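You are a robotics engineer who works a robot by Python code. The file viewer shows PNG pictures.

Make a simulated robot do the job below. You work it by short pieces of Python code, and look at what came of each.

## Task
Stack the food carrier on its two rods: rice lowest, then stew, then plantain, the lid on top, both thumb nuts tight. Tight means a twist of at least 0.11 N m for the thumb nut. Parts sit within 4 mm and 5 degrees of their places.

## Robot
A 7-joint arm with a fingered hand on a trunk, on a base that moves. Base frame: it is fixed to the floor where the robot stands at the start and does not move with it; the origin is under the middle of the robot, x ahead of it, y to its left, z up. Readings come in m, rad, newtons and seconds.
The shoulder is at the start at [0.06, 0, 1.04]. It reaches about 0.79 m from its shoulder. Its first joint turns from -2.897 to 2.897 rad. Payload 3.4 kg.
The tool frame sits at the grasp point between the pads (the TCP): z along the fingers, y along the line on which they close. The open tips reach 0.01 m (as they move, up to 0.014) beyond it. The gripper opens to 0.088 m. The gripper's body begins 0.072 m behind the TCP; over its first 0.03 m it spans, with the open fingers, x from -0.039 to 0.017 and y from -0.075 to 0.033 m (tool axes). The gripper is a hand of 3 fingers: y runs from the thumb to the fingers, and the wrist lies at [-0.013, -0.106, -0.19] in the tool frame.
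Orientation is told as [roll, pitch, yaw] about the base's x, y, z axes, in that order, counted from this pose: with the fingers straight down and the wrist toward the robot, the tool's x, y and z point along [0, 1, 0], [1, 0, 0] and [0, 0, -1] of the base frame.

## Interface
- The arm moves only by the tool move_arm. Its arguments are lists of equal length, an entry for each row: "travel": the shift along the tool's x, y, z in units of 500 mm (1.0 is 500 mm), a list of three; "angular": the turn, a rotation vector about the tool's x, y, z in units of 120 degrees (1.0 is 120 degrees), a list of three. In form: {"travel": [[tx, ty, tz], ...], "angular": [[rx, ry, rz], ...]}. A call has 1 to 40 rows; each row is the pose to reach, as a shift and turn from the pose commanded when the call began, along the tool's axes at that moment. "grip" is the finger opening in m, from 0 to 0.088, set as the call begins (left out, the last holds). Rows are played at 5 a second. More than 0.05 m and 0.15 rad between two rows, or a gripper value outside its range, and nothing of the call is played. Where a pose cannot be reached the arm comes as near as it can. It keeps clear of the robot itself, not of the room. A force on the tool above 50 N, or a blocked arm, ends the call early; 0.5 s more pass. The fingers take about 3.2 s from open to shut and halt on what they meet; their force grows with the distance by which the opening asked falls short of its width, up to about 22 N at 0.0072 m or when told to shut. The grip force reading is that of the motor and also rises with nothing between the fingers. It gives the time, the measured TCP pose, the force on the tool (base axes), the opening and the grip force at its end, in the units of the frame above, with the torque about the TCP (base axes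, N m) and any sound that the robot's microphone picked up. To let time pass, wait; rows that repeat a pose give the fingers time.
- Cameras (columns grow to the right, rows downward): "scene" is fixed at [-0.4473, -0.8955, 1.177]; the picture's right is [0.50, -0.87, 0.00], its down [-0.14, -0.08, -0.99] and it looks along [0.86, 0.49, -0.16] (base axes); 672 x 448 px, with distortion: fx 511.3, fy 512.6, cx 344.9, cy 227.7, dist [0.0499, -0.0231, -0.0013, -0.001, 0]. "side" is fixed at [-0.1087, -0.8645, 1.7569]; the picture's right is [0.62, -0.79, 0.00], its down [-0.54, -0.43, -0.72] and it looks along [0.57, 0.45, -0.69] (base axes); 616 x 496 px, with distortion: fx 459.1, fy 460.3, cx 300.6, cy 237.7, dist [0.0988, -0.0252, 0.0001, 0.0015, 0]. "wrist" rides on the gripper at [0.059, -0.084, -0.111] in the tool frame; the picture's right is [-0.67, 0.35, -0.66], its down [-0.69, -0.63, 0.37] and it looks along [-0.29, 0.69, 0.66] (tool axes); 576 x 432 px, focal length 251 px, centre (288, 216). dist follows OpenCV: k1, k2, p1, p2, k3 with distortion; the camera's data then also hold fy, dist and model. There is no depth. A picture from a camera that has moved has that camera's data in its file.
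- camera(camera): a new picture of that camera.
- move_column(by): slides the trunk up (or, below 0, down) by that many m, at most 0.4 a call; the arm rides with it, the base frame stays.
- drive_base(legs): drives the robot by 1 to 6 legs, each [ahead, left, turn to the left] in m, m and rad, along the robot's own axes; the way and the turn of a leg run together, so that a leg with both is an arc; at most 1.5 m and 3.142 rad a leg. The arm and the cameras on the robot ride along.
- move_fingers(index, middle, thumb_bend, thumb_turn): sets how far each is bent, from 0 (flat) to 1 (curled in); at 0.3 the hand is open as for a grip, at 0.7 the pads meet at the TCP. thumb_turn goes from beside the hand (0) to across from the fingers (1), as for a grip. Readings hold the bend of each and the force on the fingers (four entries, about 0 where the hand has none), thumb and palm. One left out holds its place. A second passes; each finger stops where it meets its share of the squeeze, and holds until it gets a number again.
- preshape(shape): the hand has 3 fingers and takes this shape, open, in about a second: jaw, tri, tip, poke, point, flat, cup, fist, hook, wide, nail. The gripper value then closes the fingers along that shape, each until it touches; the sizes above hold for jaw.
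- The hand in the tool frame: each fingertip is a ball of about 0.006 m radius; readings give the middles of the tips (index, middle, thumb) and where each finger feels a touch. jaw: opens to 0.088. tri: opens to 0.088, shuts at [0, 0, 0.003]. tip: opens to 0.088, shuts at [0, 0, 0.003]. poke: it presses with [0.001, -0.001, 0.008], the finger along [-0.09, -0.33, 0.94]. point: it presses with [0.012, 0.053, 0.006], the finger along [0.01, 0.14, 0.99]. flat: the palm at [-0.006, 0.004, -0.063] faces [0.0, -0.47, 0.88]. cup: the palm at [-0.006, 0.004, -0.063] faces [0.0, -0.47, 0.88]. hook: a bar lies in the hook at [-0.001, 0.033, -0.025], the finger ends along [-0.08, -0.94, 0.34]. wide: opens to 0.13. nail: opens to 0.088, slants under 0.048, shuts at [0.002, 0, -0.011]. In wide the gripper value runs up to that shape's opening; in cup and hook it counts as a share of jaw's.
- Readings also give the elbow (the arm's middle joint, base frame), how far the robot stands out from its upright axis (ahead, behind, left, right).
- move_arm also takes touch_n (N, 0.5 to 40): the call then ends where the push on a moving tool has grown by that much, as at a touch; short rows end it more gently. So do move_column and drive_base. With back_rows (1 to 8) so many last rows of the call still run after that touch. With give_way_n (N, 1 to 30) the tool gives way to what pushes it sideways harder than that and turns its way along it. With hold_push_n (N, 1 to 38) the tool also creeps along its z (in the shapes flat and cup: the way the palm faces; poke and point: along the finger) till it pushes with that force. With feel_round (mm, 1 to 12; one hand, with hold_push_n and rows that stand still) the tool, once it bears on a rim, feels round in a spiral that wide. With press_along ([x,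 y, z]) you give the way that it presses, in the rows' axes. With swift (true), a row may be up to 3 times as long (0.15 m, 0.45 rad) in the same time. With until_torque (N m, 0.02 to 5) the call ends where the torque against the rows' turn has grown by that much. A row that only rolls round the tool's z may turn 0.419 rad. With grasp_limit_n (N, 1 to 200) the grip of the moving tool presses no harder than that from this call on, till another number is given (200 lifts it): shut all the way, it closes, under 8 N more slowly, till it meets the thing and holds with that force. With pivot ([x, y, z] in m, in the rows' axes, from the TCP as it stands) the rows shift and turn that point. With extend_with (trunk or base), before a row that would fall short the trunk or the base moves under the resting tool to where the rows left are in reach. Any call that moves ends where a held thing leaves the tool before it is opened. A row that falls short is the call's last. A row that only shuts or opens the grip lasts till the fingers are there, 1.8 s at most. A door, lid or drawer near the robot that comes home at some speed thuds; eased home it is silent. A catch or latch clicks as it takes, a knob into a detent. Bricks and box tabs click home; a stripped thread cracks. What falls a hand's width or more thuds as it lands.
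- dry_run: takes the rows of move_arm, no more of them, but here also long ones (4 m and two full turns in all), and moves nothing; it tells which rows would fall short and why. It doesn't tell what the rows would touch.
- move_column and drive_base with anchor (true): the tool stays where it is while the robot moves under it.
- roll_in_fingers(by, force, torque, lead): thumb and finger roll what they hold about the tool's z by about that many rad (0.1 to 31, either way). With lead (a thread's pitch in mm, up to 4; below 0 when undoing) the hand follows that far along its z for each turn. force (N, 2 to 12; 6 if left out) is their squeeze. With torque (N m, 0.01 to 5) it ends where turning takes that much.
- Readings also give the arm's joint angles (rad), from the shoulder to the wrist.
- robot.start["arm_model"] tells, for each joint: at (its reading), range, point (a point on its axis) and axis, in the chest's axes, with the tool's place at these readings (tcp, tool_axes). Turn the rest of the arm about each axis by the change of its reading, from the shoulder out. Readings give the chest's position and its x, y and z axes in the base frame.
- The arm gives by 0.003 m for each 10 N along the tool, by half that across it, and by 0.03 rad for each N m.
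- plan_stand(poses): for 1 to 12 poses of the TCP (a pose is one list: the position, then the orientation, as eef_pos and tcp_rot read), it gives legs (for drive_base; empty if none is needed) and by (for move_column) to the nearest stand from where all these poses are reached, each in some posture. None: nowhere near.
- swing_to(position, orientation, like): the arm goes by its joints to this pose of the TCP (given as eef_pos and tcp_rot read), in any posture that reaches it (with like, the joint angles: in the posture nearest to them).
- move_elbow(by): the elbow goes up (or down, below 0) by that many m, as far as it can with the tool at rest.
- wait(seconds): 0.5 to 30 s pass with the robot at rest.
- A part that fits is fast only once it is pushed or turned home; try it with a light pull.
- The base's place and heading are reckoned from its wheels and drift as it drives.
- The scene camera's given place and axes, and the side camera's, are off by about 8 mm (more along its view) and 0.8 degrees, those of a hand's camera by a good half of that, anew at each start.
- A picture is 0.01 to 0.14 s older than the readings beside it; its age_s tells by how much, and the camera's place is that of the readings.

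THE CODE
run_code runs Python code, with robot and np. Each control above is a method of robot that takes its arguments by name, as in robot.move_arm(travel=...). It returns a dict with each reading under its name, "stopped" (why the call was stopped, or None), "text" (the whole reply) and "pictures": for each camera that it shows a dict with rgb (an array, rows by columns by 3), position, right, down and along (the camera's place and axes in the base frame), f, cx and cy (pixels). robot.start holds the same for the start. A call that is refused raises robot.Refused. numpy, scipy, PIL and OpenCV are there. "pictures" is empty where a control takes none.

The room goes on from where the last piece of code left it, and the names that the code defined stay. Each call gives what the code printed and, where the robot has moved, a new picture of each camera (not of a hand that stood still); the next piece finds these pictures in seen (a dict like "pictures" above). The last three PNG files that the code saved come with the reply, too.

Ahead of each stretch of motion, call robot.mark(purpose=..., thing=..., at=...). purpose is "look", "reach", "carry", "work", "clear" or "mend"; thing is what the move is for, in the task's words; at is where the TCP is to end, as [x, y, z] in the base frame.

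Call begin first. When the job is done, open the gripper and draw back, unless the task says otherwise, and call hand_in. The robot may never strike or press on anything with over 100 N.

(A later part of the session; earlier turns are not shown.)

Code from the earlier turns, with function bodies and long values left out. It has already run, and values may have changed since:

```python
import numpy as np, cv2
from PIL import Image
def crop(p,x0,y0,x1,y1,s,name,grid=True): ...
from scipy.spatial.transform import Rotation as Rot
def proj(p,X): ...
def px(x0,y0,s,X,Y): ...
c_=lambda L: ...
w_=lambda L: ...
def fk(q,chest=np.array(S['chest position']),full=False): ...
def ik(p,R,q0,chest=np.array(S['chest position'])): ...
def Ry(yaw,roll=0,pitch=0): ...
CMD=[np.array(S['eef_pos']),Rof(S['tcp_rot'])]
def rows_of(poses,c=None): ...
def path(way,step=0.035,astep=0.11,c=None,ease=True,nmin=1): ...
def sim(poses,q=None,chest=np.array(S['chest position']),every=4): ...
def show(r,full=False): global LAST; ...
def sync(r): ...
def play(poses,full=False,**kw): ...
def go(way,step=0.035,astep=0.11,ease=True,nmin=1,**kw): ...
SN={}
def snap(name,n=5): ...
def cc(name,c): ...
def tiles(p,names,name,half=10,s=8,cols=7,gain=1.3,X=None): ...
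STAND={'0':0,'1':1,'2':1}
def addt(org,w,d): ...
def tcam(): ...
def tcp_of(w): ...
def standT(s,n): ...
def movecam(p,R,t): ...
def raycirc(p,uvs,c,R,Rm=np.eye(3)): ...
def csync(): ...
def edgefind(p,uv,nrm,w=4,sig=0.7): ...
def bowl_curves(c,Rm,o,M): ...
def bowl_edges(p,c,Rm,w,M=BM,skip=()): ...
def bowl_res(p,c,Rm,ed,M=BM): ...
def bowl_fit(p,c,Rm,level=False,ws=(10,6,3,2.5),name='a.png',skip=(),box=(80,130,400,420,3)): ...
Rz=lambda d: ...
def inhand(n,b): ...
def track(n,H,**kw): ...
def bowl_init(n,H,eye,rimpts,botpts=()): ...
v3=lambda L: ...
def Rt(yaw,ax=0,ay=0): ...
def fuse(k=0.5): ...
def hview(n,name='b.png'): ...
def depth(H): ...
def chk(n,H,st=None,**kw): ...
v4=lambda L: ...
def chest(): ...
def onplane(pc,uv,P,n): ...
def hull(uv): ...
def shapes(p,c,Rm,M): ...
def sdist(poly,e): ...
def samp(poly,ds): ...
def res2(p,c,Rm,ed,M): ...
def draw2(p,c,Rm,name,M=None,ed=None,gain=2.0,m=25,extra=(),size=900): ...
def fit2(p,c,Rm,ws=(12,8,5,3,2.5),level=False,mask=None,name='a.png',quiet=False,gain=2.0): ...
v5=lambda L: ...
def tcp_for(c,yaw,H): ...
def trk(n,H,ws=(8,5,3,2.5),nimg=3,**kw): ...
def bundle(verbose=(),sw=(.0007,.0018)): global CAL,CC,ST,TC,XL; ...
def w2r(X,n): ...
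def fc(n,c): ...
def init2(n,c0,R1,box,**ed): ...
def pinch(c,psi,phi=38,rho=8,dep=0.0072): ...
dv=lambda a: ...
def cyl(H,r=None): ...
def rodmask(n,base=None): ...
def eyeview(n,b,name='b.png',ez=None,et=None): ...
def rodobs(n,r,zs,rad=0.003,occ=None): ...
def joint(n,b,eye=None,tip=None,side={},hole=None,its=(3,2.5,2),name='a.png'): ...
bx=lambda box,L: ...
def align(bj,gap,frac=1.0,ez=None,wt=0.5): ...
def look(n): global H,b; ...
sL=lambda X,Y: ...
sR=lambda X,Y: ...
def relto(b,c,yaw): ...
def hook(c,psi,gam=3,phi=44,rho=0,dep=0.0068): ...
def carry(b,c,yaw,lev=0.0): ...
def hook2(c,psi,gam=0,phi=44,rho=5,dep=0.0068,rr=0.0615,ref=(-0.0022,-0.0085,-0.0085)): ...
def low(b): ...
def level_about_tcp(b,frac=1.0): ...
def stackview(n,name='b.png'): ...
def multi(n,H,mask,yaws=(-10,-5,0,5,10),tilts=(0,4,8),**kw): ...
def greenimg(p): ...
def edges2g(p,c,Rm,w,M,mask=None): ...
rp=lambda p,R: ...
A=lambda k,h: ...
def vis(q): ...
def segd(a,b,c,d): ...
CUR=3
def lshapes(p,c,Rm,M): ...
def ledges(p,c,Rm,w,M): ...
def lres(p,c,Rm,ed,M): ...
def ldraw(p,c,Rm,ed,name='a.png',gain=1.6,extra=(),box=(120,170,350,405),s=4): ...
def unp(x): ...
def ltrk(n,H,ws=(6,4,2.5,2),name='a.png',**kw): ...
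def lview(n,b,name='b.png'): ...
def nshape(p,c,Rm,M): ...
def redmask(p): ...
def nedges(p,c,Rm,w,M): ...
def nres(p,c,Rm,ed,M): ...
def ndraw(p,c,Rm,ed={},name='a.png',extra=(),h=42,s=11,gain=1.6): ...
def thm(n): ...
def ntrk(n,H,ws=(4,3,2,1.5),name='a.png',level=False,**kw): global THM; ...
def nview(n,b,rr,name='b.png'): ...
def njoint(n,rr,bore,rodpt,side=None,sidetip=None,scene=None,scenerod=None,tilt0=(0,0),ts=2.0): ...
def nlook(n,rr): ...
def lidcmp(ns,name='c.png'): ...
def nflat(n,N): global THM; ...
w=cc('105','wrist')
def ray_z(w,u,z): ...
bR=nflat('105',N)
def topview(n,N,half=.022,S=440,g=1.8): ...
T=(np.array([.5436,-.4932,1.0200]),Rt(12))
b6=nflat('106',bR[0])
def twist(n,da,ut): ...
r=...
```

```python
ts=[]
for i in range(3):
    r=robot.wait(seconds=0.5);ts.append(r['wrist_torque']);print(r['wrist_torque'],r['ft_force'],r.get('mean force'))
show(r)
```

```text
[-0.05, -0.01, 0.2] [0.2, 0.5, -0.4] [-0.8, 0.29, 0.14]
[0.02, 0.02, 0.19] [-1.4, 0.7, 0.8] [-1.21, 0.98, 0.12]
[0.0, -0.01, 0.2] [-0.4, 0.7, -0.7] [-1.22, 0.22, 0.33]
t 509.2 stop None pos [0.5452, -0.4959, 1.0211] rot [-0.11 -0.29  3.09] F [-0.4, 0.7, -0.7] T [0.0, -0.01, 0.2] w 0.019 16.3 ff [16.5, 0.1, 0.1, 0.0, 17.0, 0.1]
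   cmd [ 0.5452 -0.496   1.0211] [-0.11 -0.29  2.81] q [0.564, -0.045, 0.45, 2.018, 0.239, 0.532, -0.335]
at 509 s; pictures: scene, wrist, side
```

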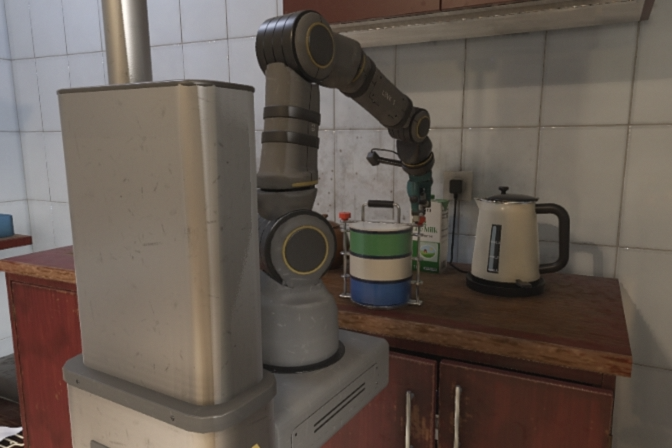

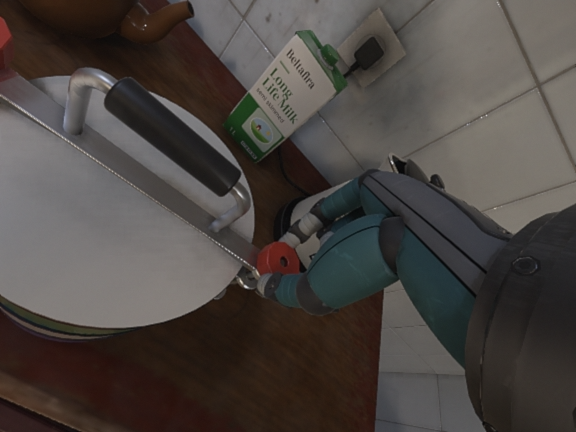

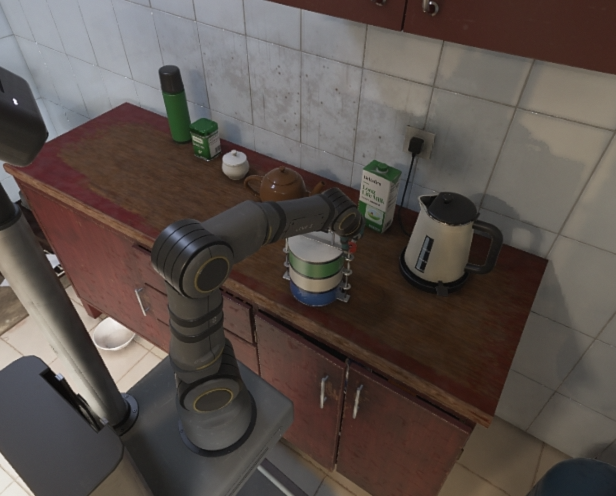

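```python
NR=np.array([.5452,-.4950]);NL=np.array([.5128,-.3322]);u=(NL-NR)/np.linalg.norm(NL-NR);M=(NL+NR)/2
robot.mark(purpose='clear',thing='thumb nut',at=[.5452,-.495,1.05])
r=play([tuple(CMD)],grip=0.04,grasp_limit_n=16)
assert r['gripper_width']>0.033
way=[(np.r_[NR,1.038],Rt(2)),(np.r_[NR+u*.006,1.064],Rt(2)),(np.r_[M-u*.04,1.086],Rt(2)),(np.r_[M+u*.04,1.086],Rt(2)),(np.r_[NL-u*.005,1.064],Rt(2)),(np.r_[NL,1.042],Rt(2))]
P=path(way,step=.02)
P+=[(np.r_[NL,z],Rt(2)) for z in (1.035,1.029,1.024,1.0212)]
print(np.array([p[0] for p in P]).round(3))
robot.mark(purpose='reach',thing='thumb nut',at=P[-1][0].tolist())
r=play(P)
snap('109',6);STAND['109']=CUR
print(tcp_of(SN['109']['wrist'])[0])
b9=nflat('109',np.r_[NL,1.0222]);print((inhand('109',b9)[0]*1000).round(1),r['fingertips'])
Image.fromarray(topview('109',b9[0],S=700)).save('b.png');lidcmp(('104','109'))
```

```text
t 510.6 stop None pos [0.5454, -0.496, 1.0209] rot [-0.06 -0.29  2.58] F [0.6, -0.2, -0.5] T [-0.01, 0.0, 0.0] w 0.0395 0.1 ff [0.1, 0.0, 0.0, 0.1, 0.0, 0.0]
   cmd [ 0.5452 -0.496   1.0211] [-0.11 -0.29  2.81] q [0.564, -0.045, 0.454, 2.019, 0.23, 0.531, -0.321]
[[ 0.545 -0.496  1.028]
 [ 0.545 -0.495  1.041]
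 [ 0.544 -0.491  1.06 ]
 [ 0.542 -0.479  1.075]
 [ 0.539 -0.462  1.084]
 [ 0.535 -0.443  1.086]
 [ 0.531 -0.423  1.086]
 [ 0.527 -0.404  1.086]
 [ 0.523 -0.385  1.086]
 [ 0.519 -0.366  1.085]
 [ 0.516 -0.348  1.076]
 [ 0.514 -0.336  1.061]
 [ 0.513 -0.333  1.049]
 [ 0.513 -0.332  1.042]
 [ 0.513 -0.332  1.035]
 [ 0.513 -0.332  1.029]
 [ 0.513 -0.332  1.024]
 [ 0.513 -0.332  1.021]]
t 514.5 stop None pos [0.5119, -0.3302, 1.0211] rot [ 0.06 -0.06  1.72] F [-0.8, 0.2, 0.4] T [-0.01, -0.01, 0.02] w 0.0397 0.0 ff [0.0, 0.0, 0.0, 0.0, 0.1, 0.0]
   cmd [ 0.5128 -0.3322  1.0212] [0. 0. 2.] q [0.49, -0.103, 0.883, 2.039, -0.26, 0.576, 0.552]
[ 0.5119 -0.3322  1.0202]
[ 0.5121 -0.3324] -4.6594747883279295 6.893151562262718 125
[ 0.5121 -0.3324] 24.12465202662331 6.656702979118837 126
[ 0.5121 -0.3324] 23.70364054079449 6.661231765848223 126
   box [235 223] 11
[-0.2  0.2 -2. ] [[-0.0006, 0.0258, 0.0028], [-0.0069, -0.0034, -0.0396], [-0.0001, -0.0277, 0.0027]]
at 514 s; pictures: scene, wrist, side, a.png, b.png, c.png
```

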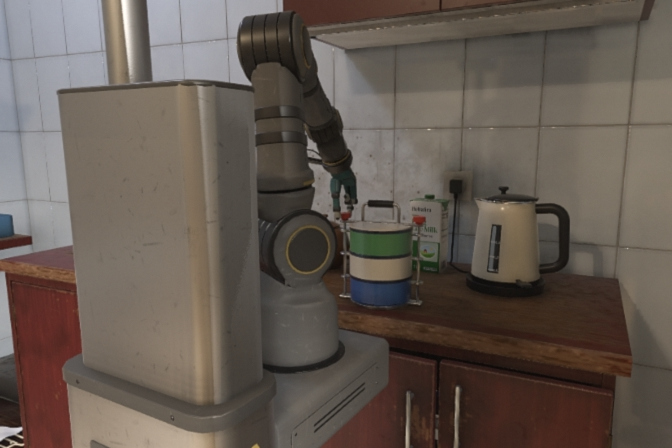

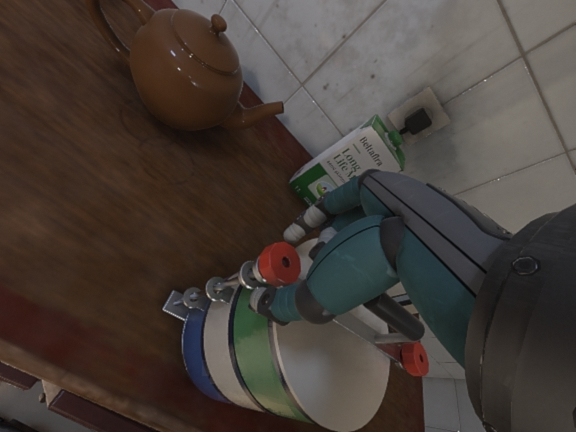

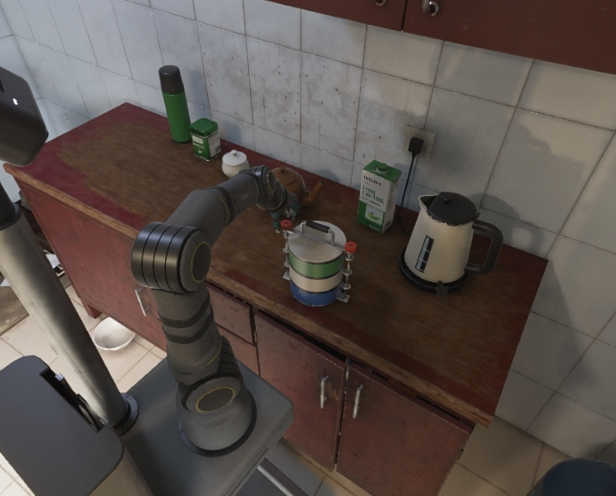

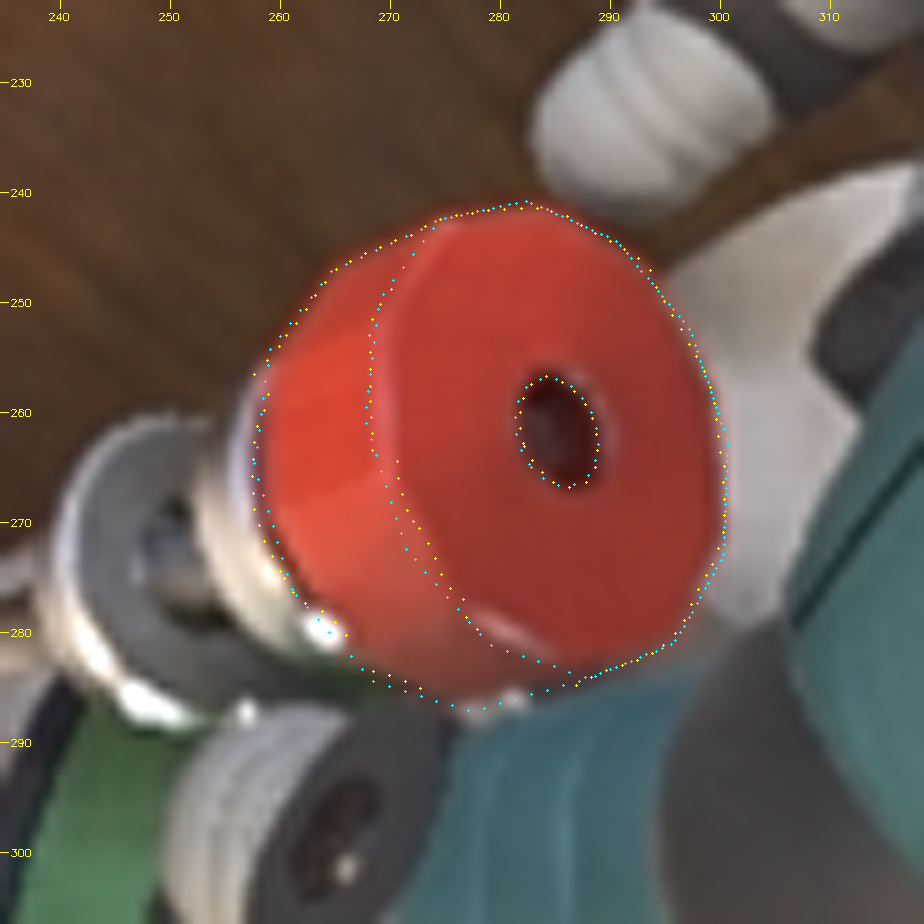

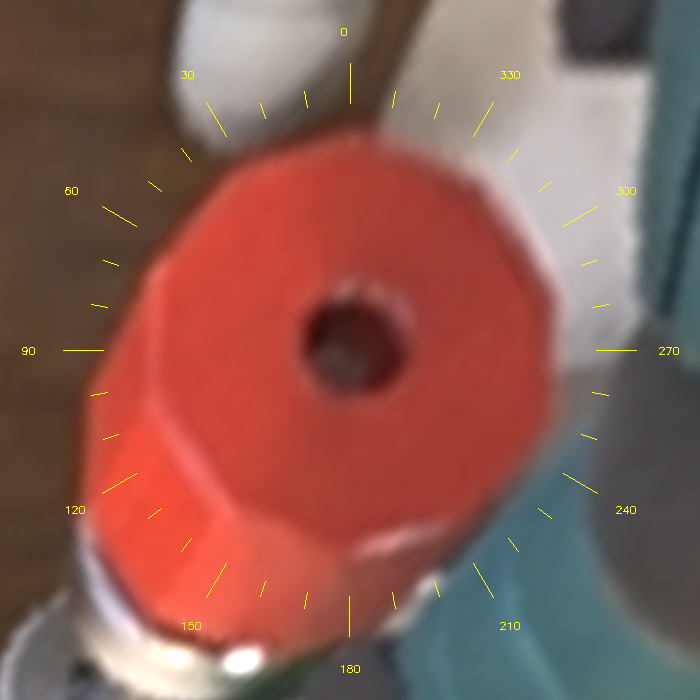

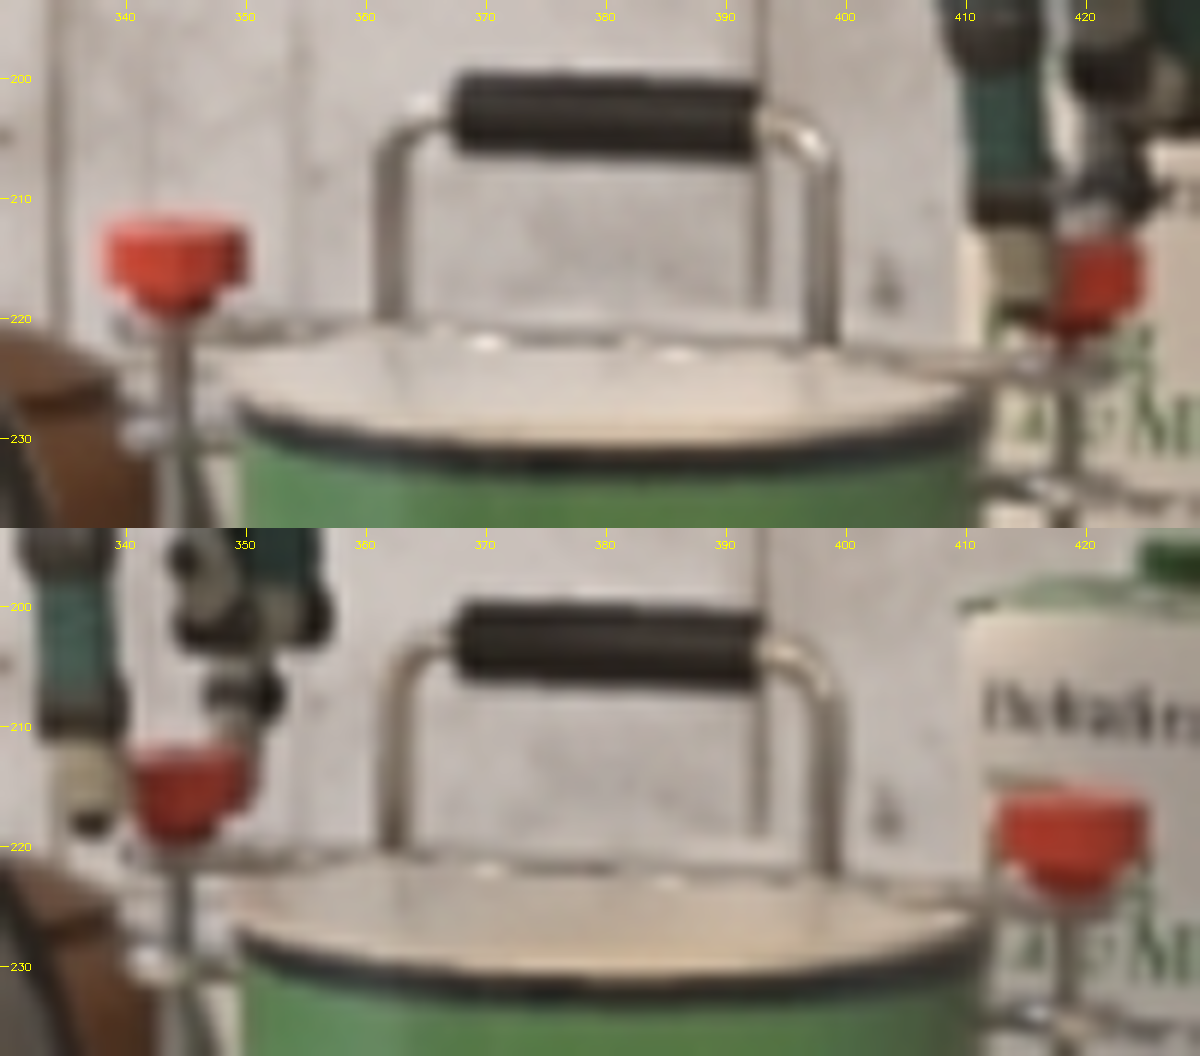

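```python
robot.mark(purpose='work',thing='thumb nut',at=[.5128,-.3322,1.0202])
r=robot.roll_in_fingers(by=9,lead=1.2,torque=0.16)
sync(r);show(r,True)
snap('110',6);STAND['110']=CUR
print(tcp_of(SN['110']['wrist'])[0])
b10=nflat('110',np.r_[NL,1.0212]);print((inhand('110',b10)[0]*1000).round(1),r['fingertips'])
Image.fromarray(topview('110',b10[0],S=700)).save('b.png');lidcmp(('109','110'))
```

```text
clock: 624.8
eef_pos: [0.5179, -0.3453, 1.0187]
tcp_rot: [-0.01, 0.018, 0.23]
ft_force: [-1.0, -0.2, 0.3]
mean force: [0.22, -0.02, -0.06]
wrist_torque: [0.01, 0.03, 0.02]
gripper_width: 0.0765
gripper_force: 0.0
shape: tip
bend: [0.32, 0.93, 0.34, 0.98]
finger forces: [0.0, 0.0, 0.0, 0.0, 0.0, 0.1]
fingertips: [[-0.0006, 0.0487, 0.0013], [-0.0069, -0.0034, -0.0396], [-0.0001, -0.0497, 0.0013]]
joint angles: [-0.019, -0.059, 0.298, 2.032, -0.073, 0.546, 0.127]
elbow: [0.1374, -0.467, 1.301]
trunk travel left (down, up): [-0.512, 0.078]
robot x, y, heading: [0.0626, -0.4775, -0.01]
stands out: [0.513, 0.277, 0.274, 0.275]
chest position: [0.0577, -0.4759, 1.04]
chest axes: [[1.0, -0.0097, 0.0005], [0.0097, 1.0, -0.0007], [-0.0005, 0.0007, 1.0]]
fingers rolled: 4.643
strokes: 9
stopped: the twist at the wrist rose to the torque asked for
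[ 0.5173 -0.3456  1.0192]
[ 0.515 -0.329] 19.265904036232538 2.142740772257114 19
[ 0.5107 -0.3332] -28.679029294840078 1.011032705615346 13
[ 0.515  -0.3289] 17.77411854356308 1.9352612434073593 18
   box [217 213] 11
[13.6 -3.6 -2. ] [[-0.0006, 0.0487, 0.0013], [-0.0069, -0.0034, -0.0396], [-0.0001, -0.0497, 0.0013]]
at 629 s; pictures: scene, wrist, side, a.png, b.png, c.png
```

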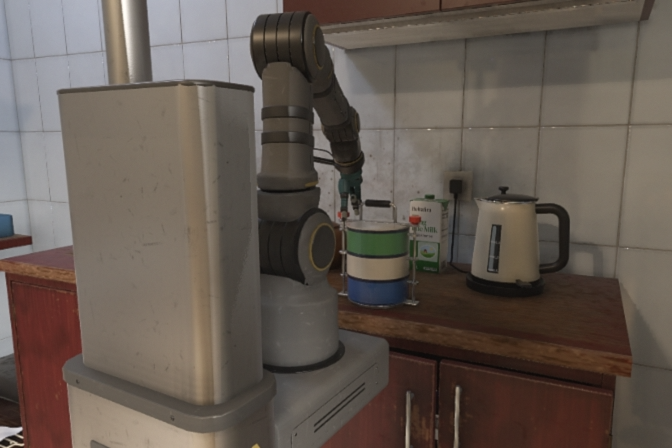

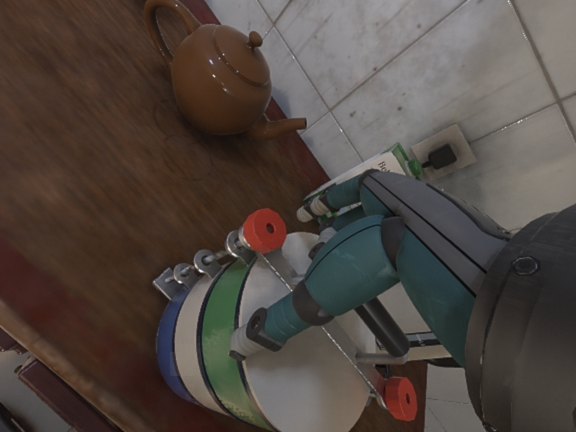

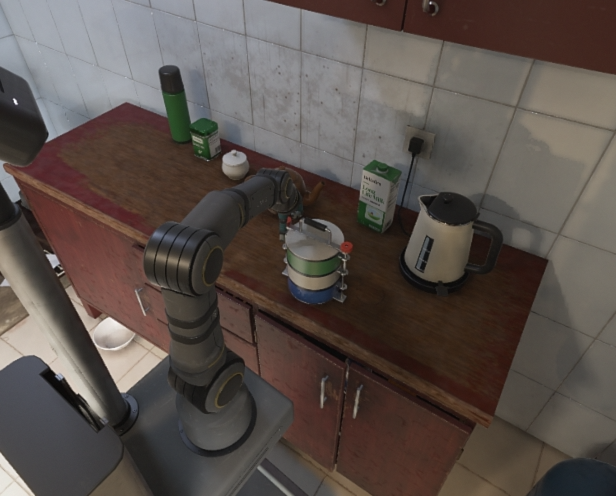

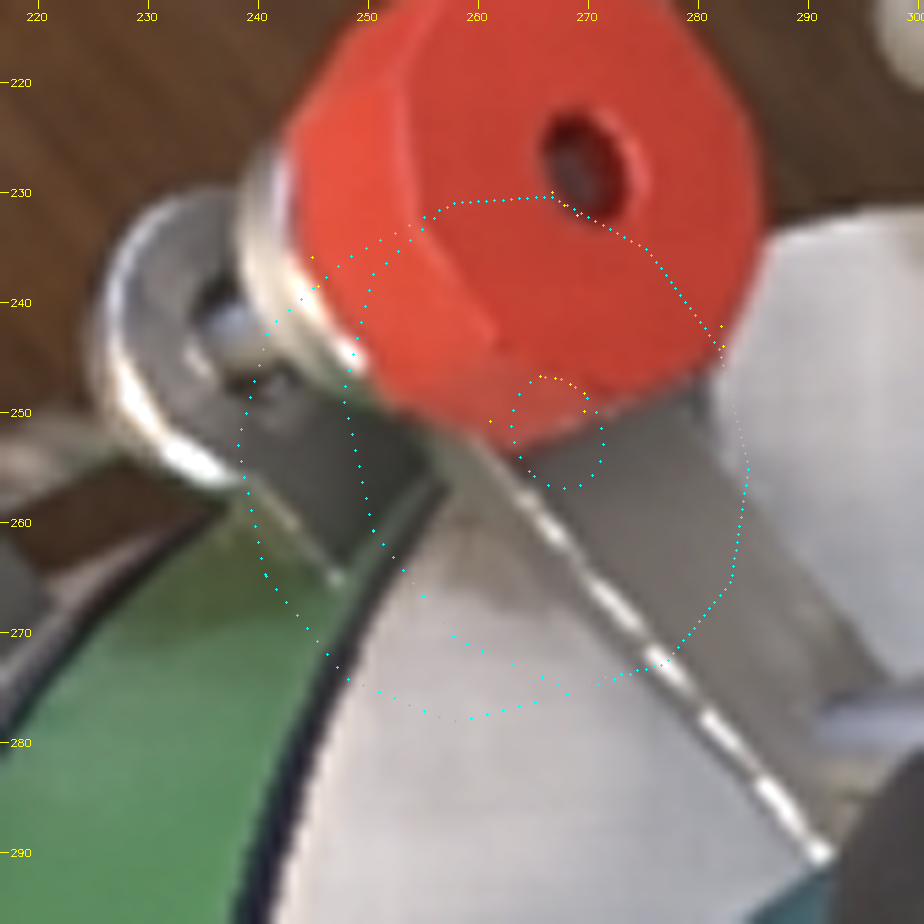

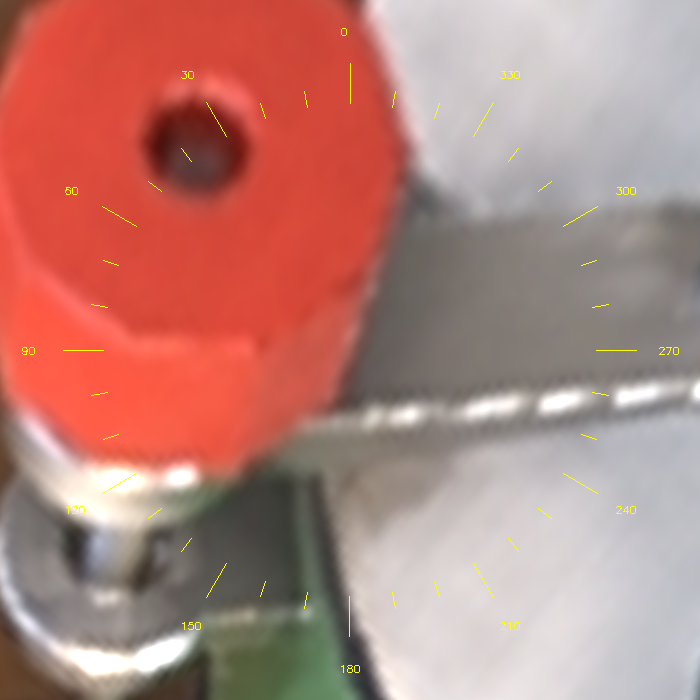

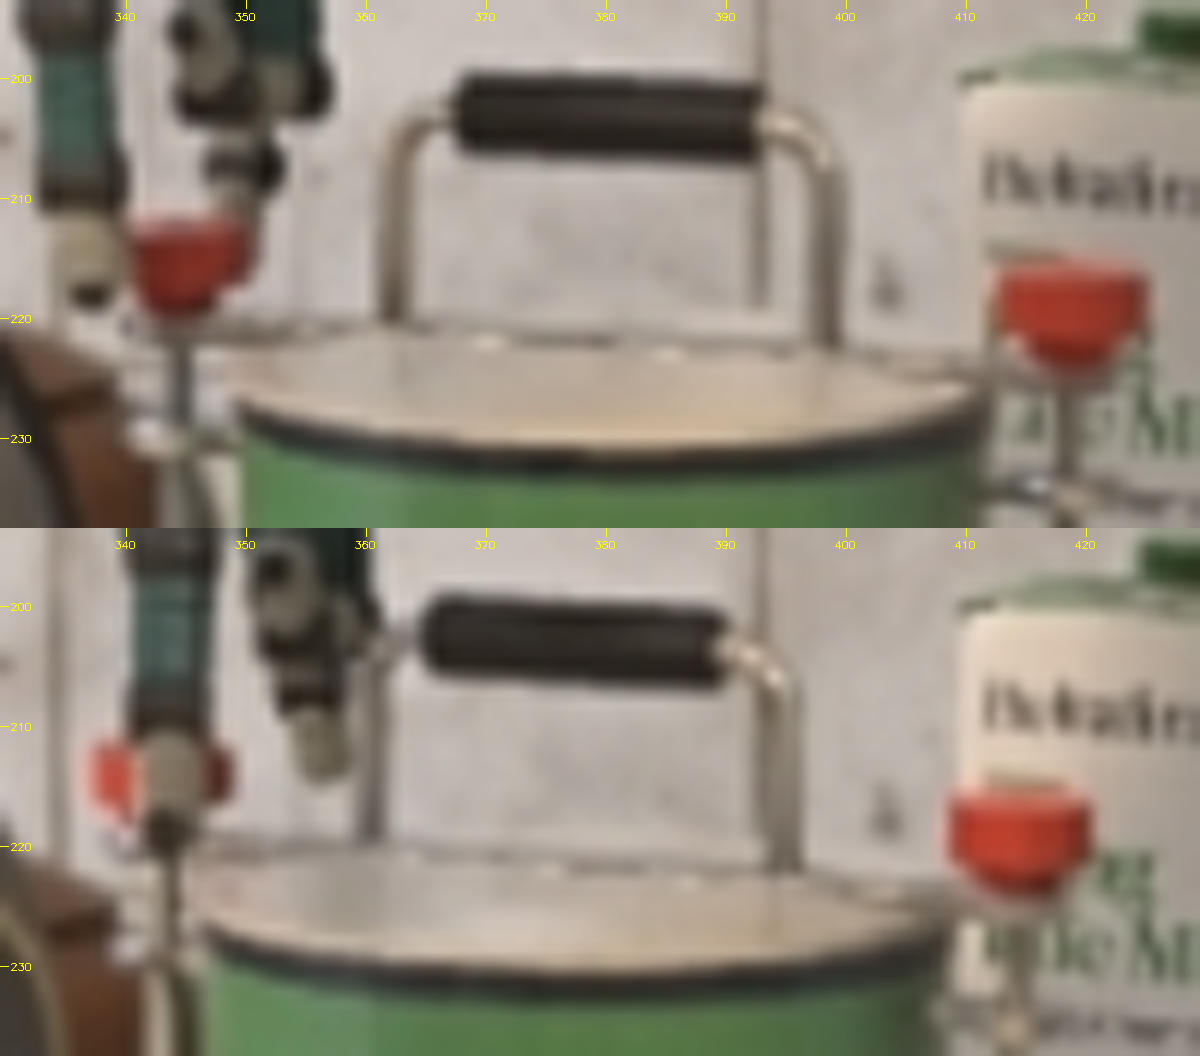

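```python
snap('111',6);STAND['111']=CUR
lidcmp(('110','111'))
for k in ('110','111'):
    w=cc(k,'wrist');N=ray_z(w,np.array(px(217,213,11,585,165)),1.0212);b=nflat(k,N);print(k,b[0],(inhand(k,b)[0]*1000).round(1))
d=np.abs(SN['110']['wrist']['rgb'].astype(float)-SN['111']['wrist']['rgb'])*4
d2=np.abs(SN['110']['side']['rgb'].astype(float)-SN['111']['side']['rgb'])*4
Image.fromarray(np.clip(np.hstack([d,d2[:432]]),0,255).astype(np.uint8)).save('b.png')
```

```text
[ 0.5237 -0.3235] 13.61618097177165 7.483687318016611 138
[ 0.5237 -0.3235] 13.842485521625925 7.376294809556379 138
[ 0.5237 -0.3235] 14.700535190561222 7.253347531001825 137
   box [220 190] 11
110 [ 0.5237 -0.3235  1.0212] [20.1 11.2 -2.4]
[ 0.5237 -0.3235] 13.436009848626494 7.554242982568663 138
[ 0.5237 -0.3235] 13.972828772497362 7.3738954707361035 138
[ 0.5237 -0.3235] 13.523859779615975 7.458237335187487 137
   box [220 190] 11
111 [ 0.5237 -0.3235  1.0212] [20.1 11.2 -2.4]
at 634 s; pictures: c.png, a.png, b.png
```

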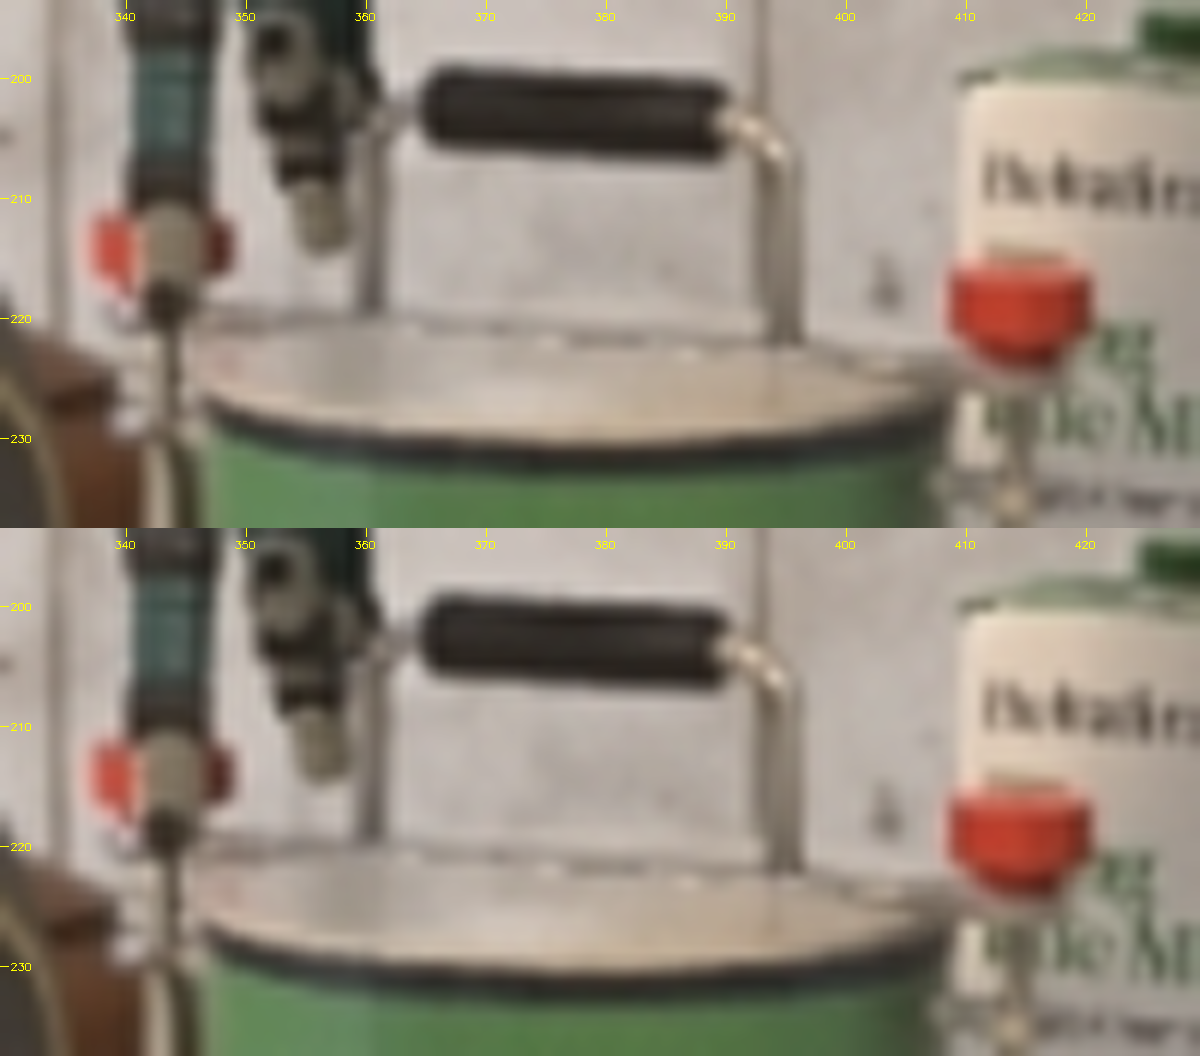

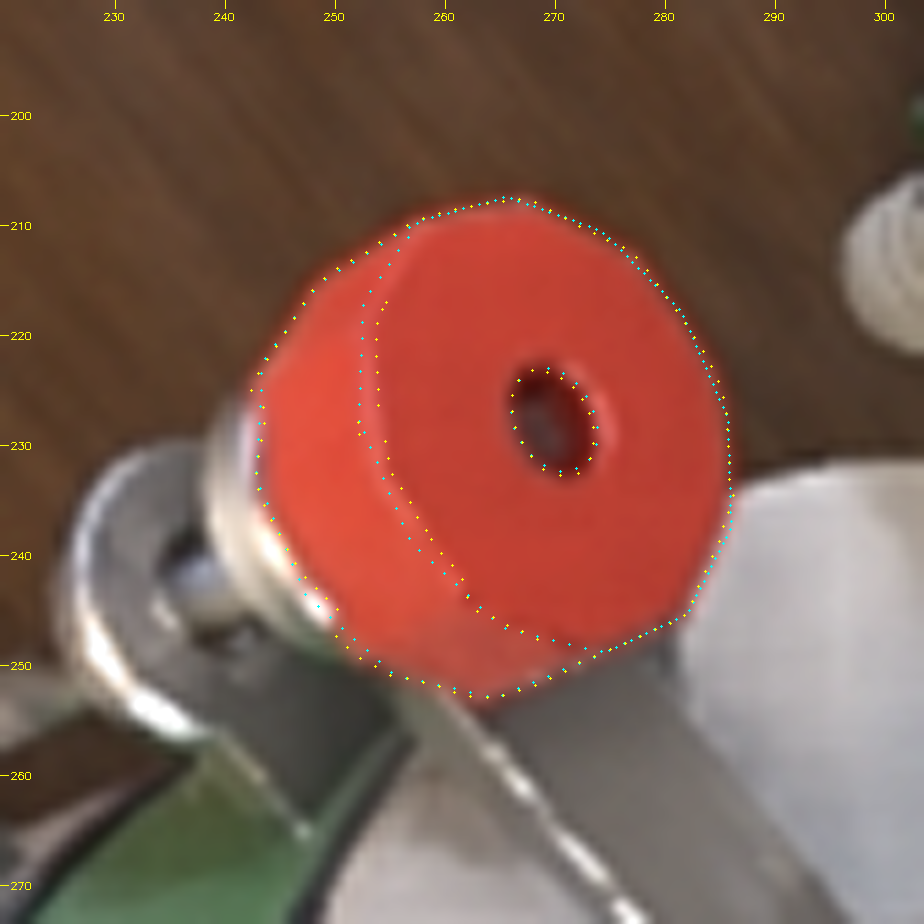

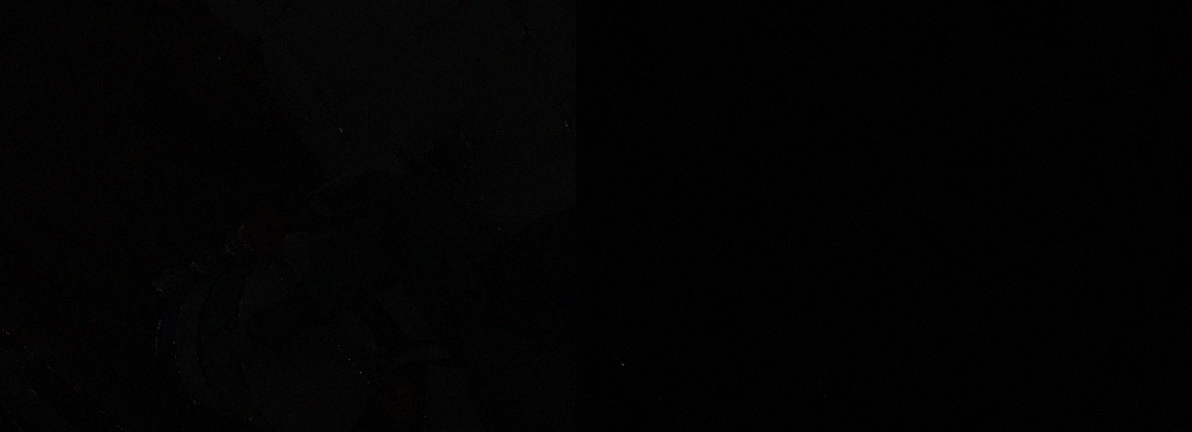

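```python
bL=b
Image.fromarray(topview('111',bL[0],S=700)).save('a.png')
w=cc('111','wrist')
crop(np.clip(w['rgb']*1.7,0,255),370,365,430,428,12,'b.png')
Image.fromarray(np.hstack([crop(np.clip(SN[k]['scene']['rgb']*1.6,0,255),330,184,432,314,7,None) for k in ('109','111')])).save('c.png')
N2=ray_z(w,np.array([408.5,398]),1.0212);print(N2,np.linalg.norm(N2-bL[0]),np.degrees(np.arctan2(*(bL[0]-N2)[1::-1])))
```

```text
[ 0.5395 -0.4923  1.0212] 0.16951883344343321 95.36870188892118
at 634 s; pictures: a.png, b.png, c.png
```

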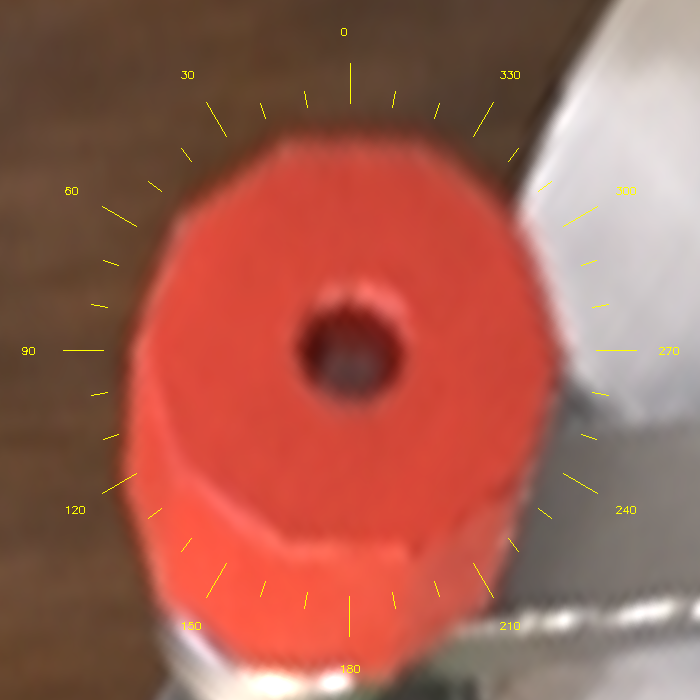

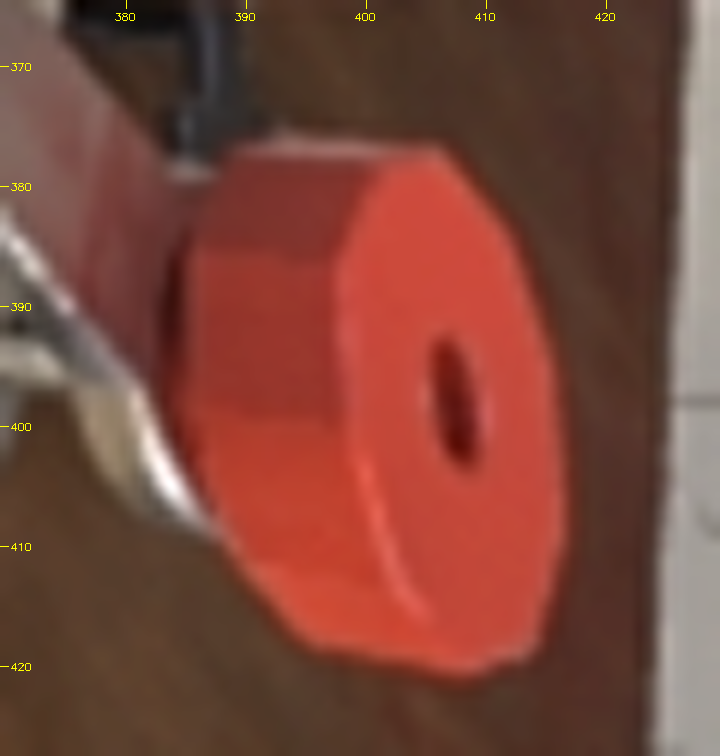

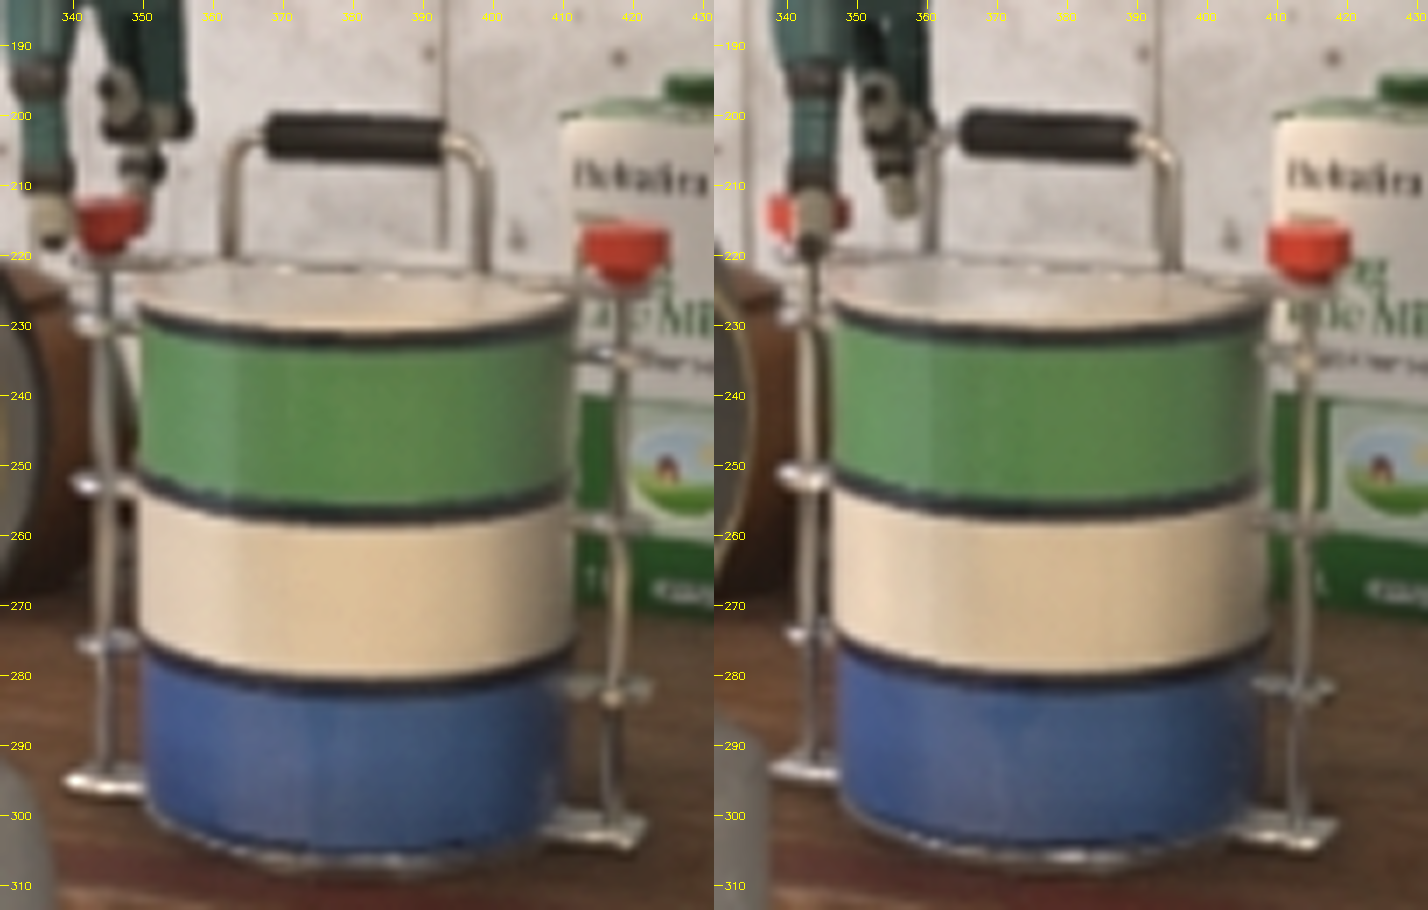

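```python
T=(np.array([.5238,-.3238,1.0204]),Rt(35))
robot.mark(purpose='mend',thing='thumb nut',at=T[0].tolist())
r=go([((CMD[0]+T[0])/2,Rt(19)),T],step=.007,astep=.11,grip=0.04)
snap('112',6);STAND['112']=CUR
print(tcp_of(SN['112']['wrist'])[0])
b12=nflat('112',bL[0]);print((inhand('112',b12)[0]*1000).round(1),r['fingertips'])
Image.fromarray(topview('112',b12[0],S=700)).save('b.png');lidcmp(('111','112'))
```

```text
t 636.4 stop None pos [0.5242, -0.3233, 1.0211] rot [ 0.11  0.   35.01] F [0.5, 1.6, -0.1] T [0.02, 0.01, -0.03] w 0.0392 0.1 ff [0.0, 0.0, 0.0, 0.0, 0.0, 0.0]
   cmd [ 0.5238 -0.3238  1.0204] [ 0.  0. 35.] q [-0.03, 0.012, 0.229, 1.955, 0.391, 0.6, -0.621]
[ 0.5245 -0.324   1.0214]
[ 0.524  -0.3229] 13.157743220577622 6.705316514938257 125
[ 0.5241 -0.3229] 13.73200742592879 6.799791210480265 125
[ 0.524  -0.3229] 13.135958133293336 6.719241137063871 125
   box [231 222] 11
[1.1 0.2 0.3] [[-0.0005, 0.0258, 0.0034], [-0.0068, -0.0032, -0.0386], [0.0001, -0.0258, 0.0035]]
at 636 s; pictures: scene, wrist, side, a.png, b.png, c.png
```

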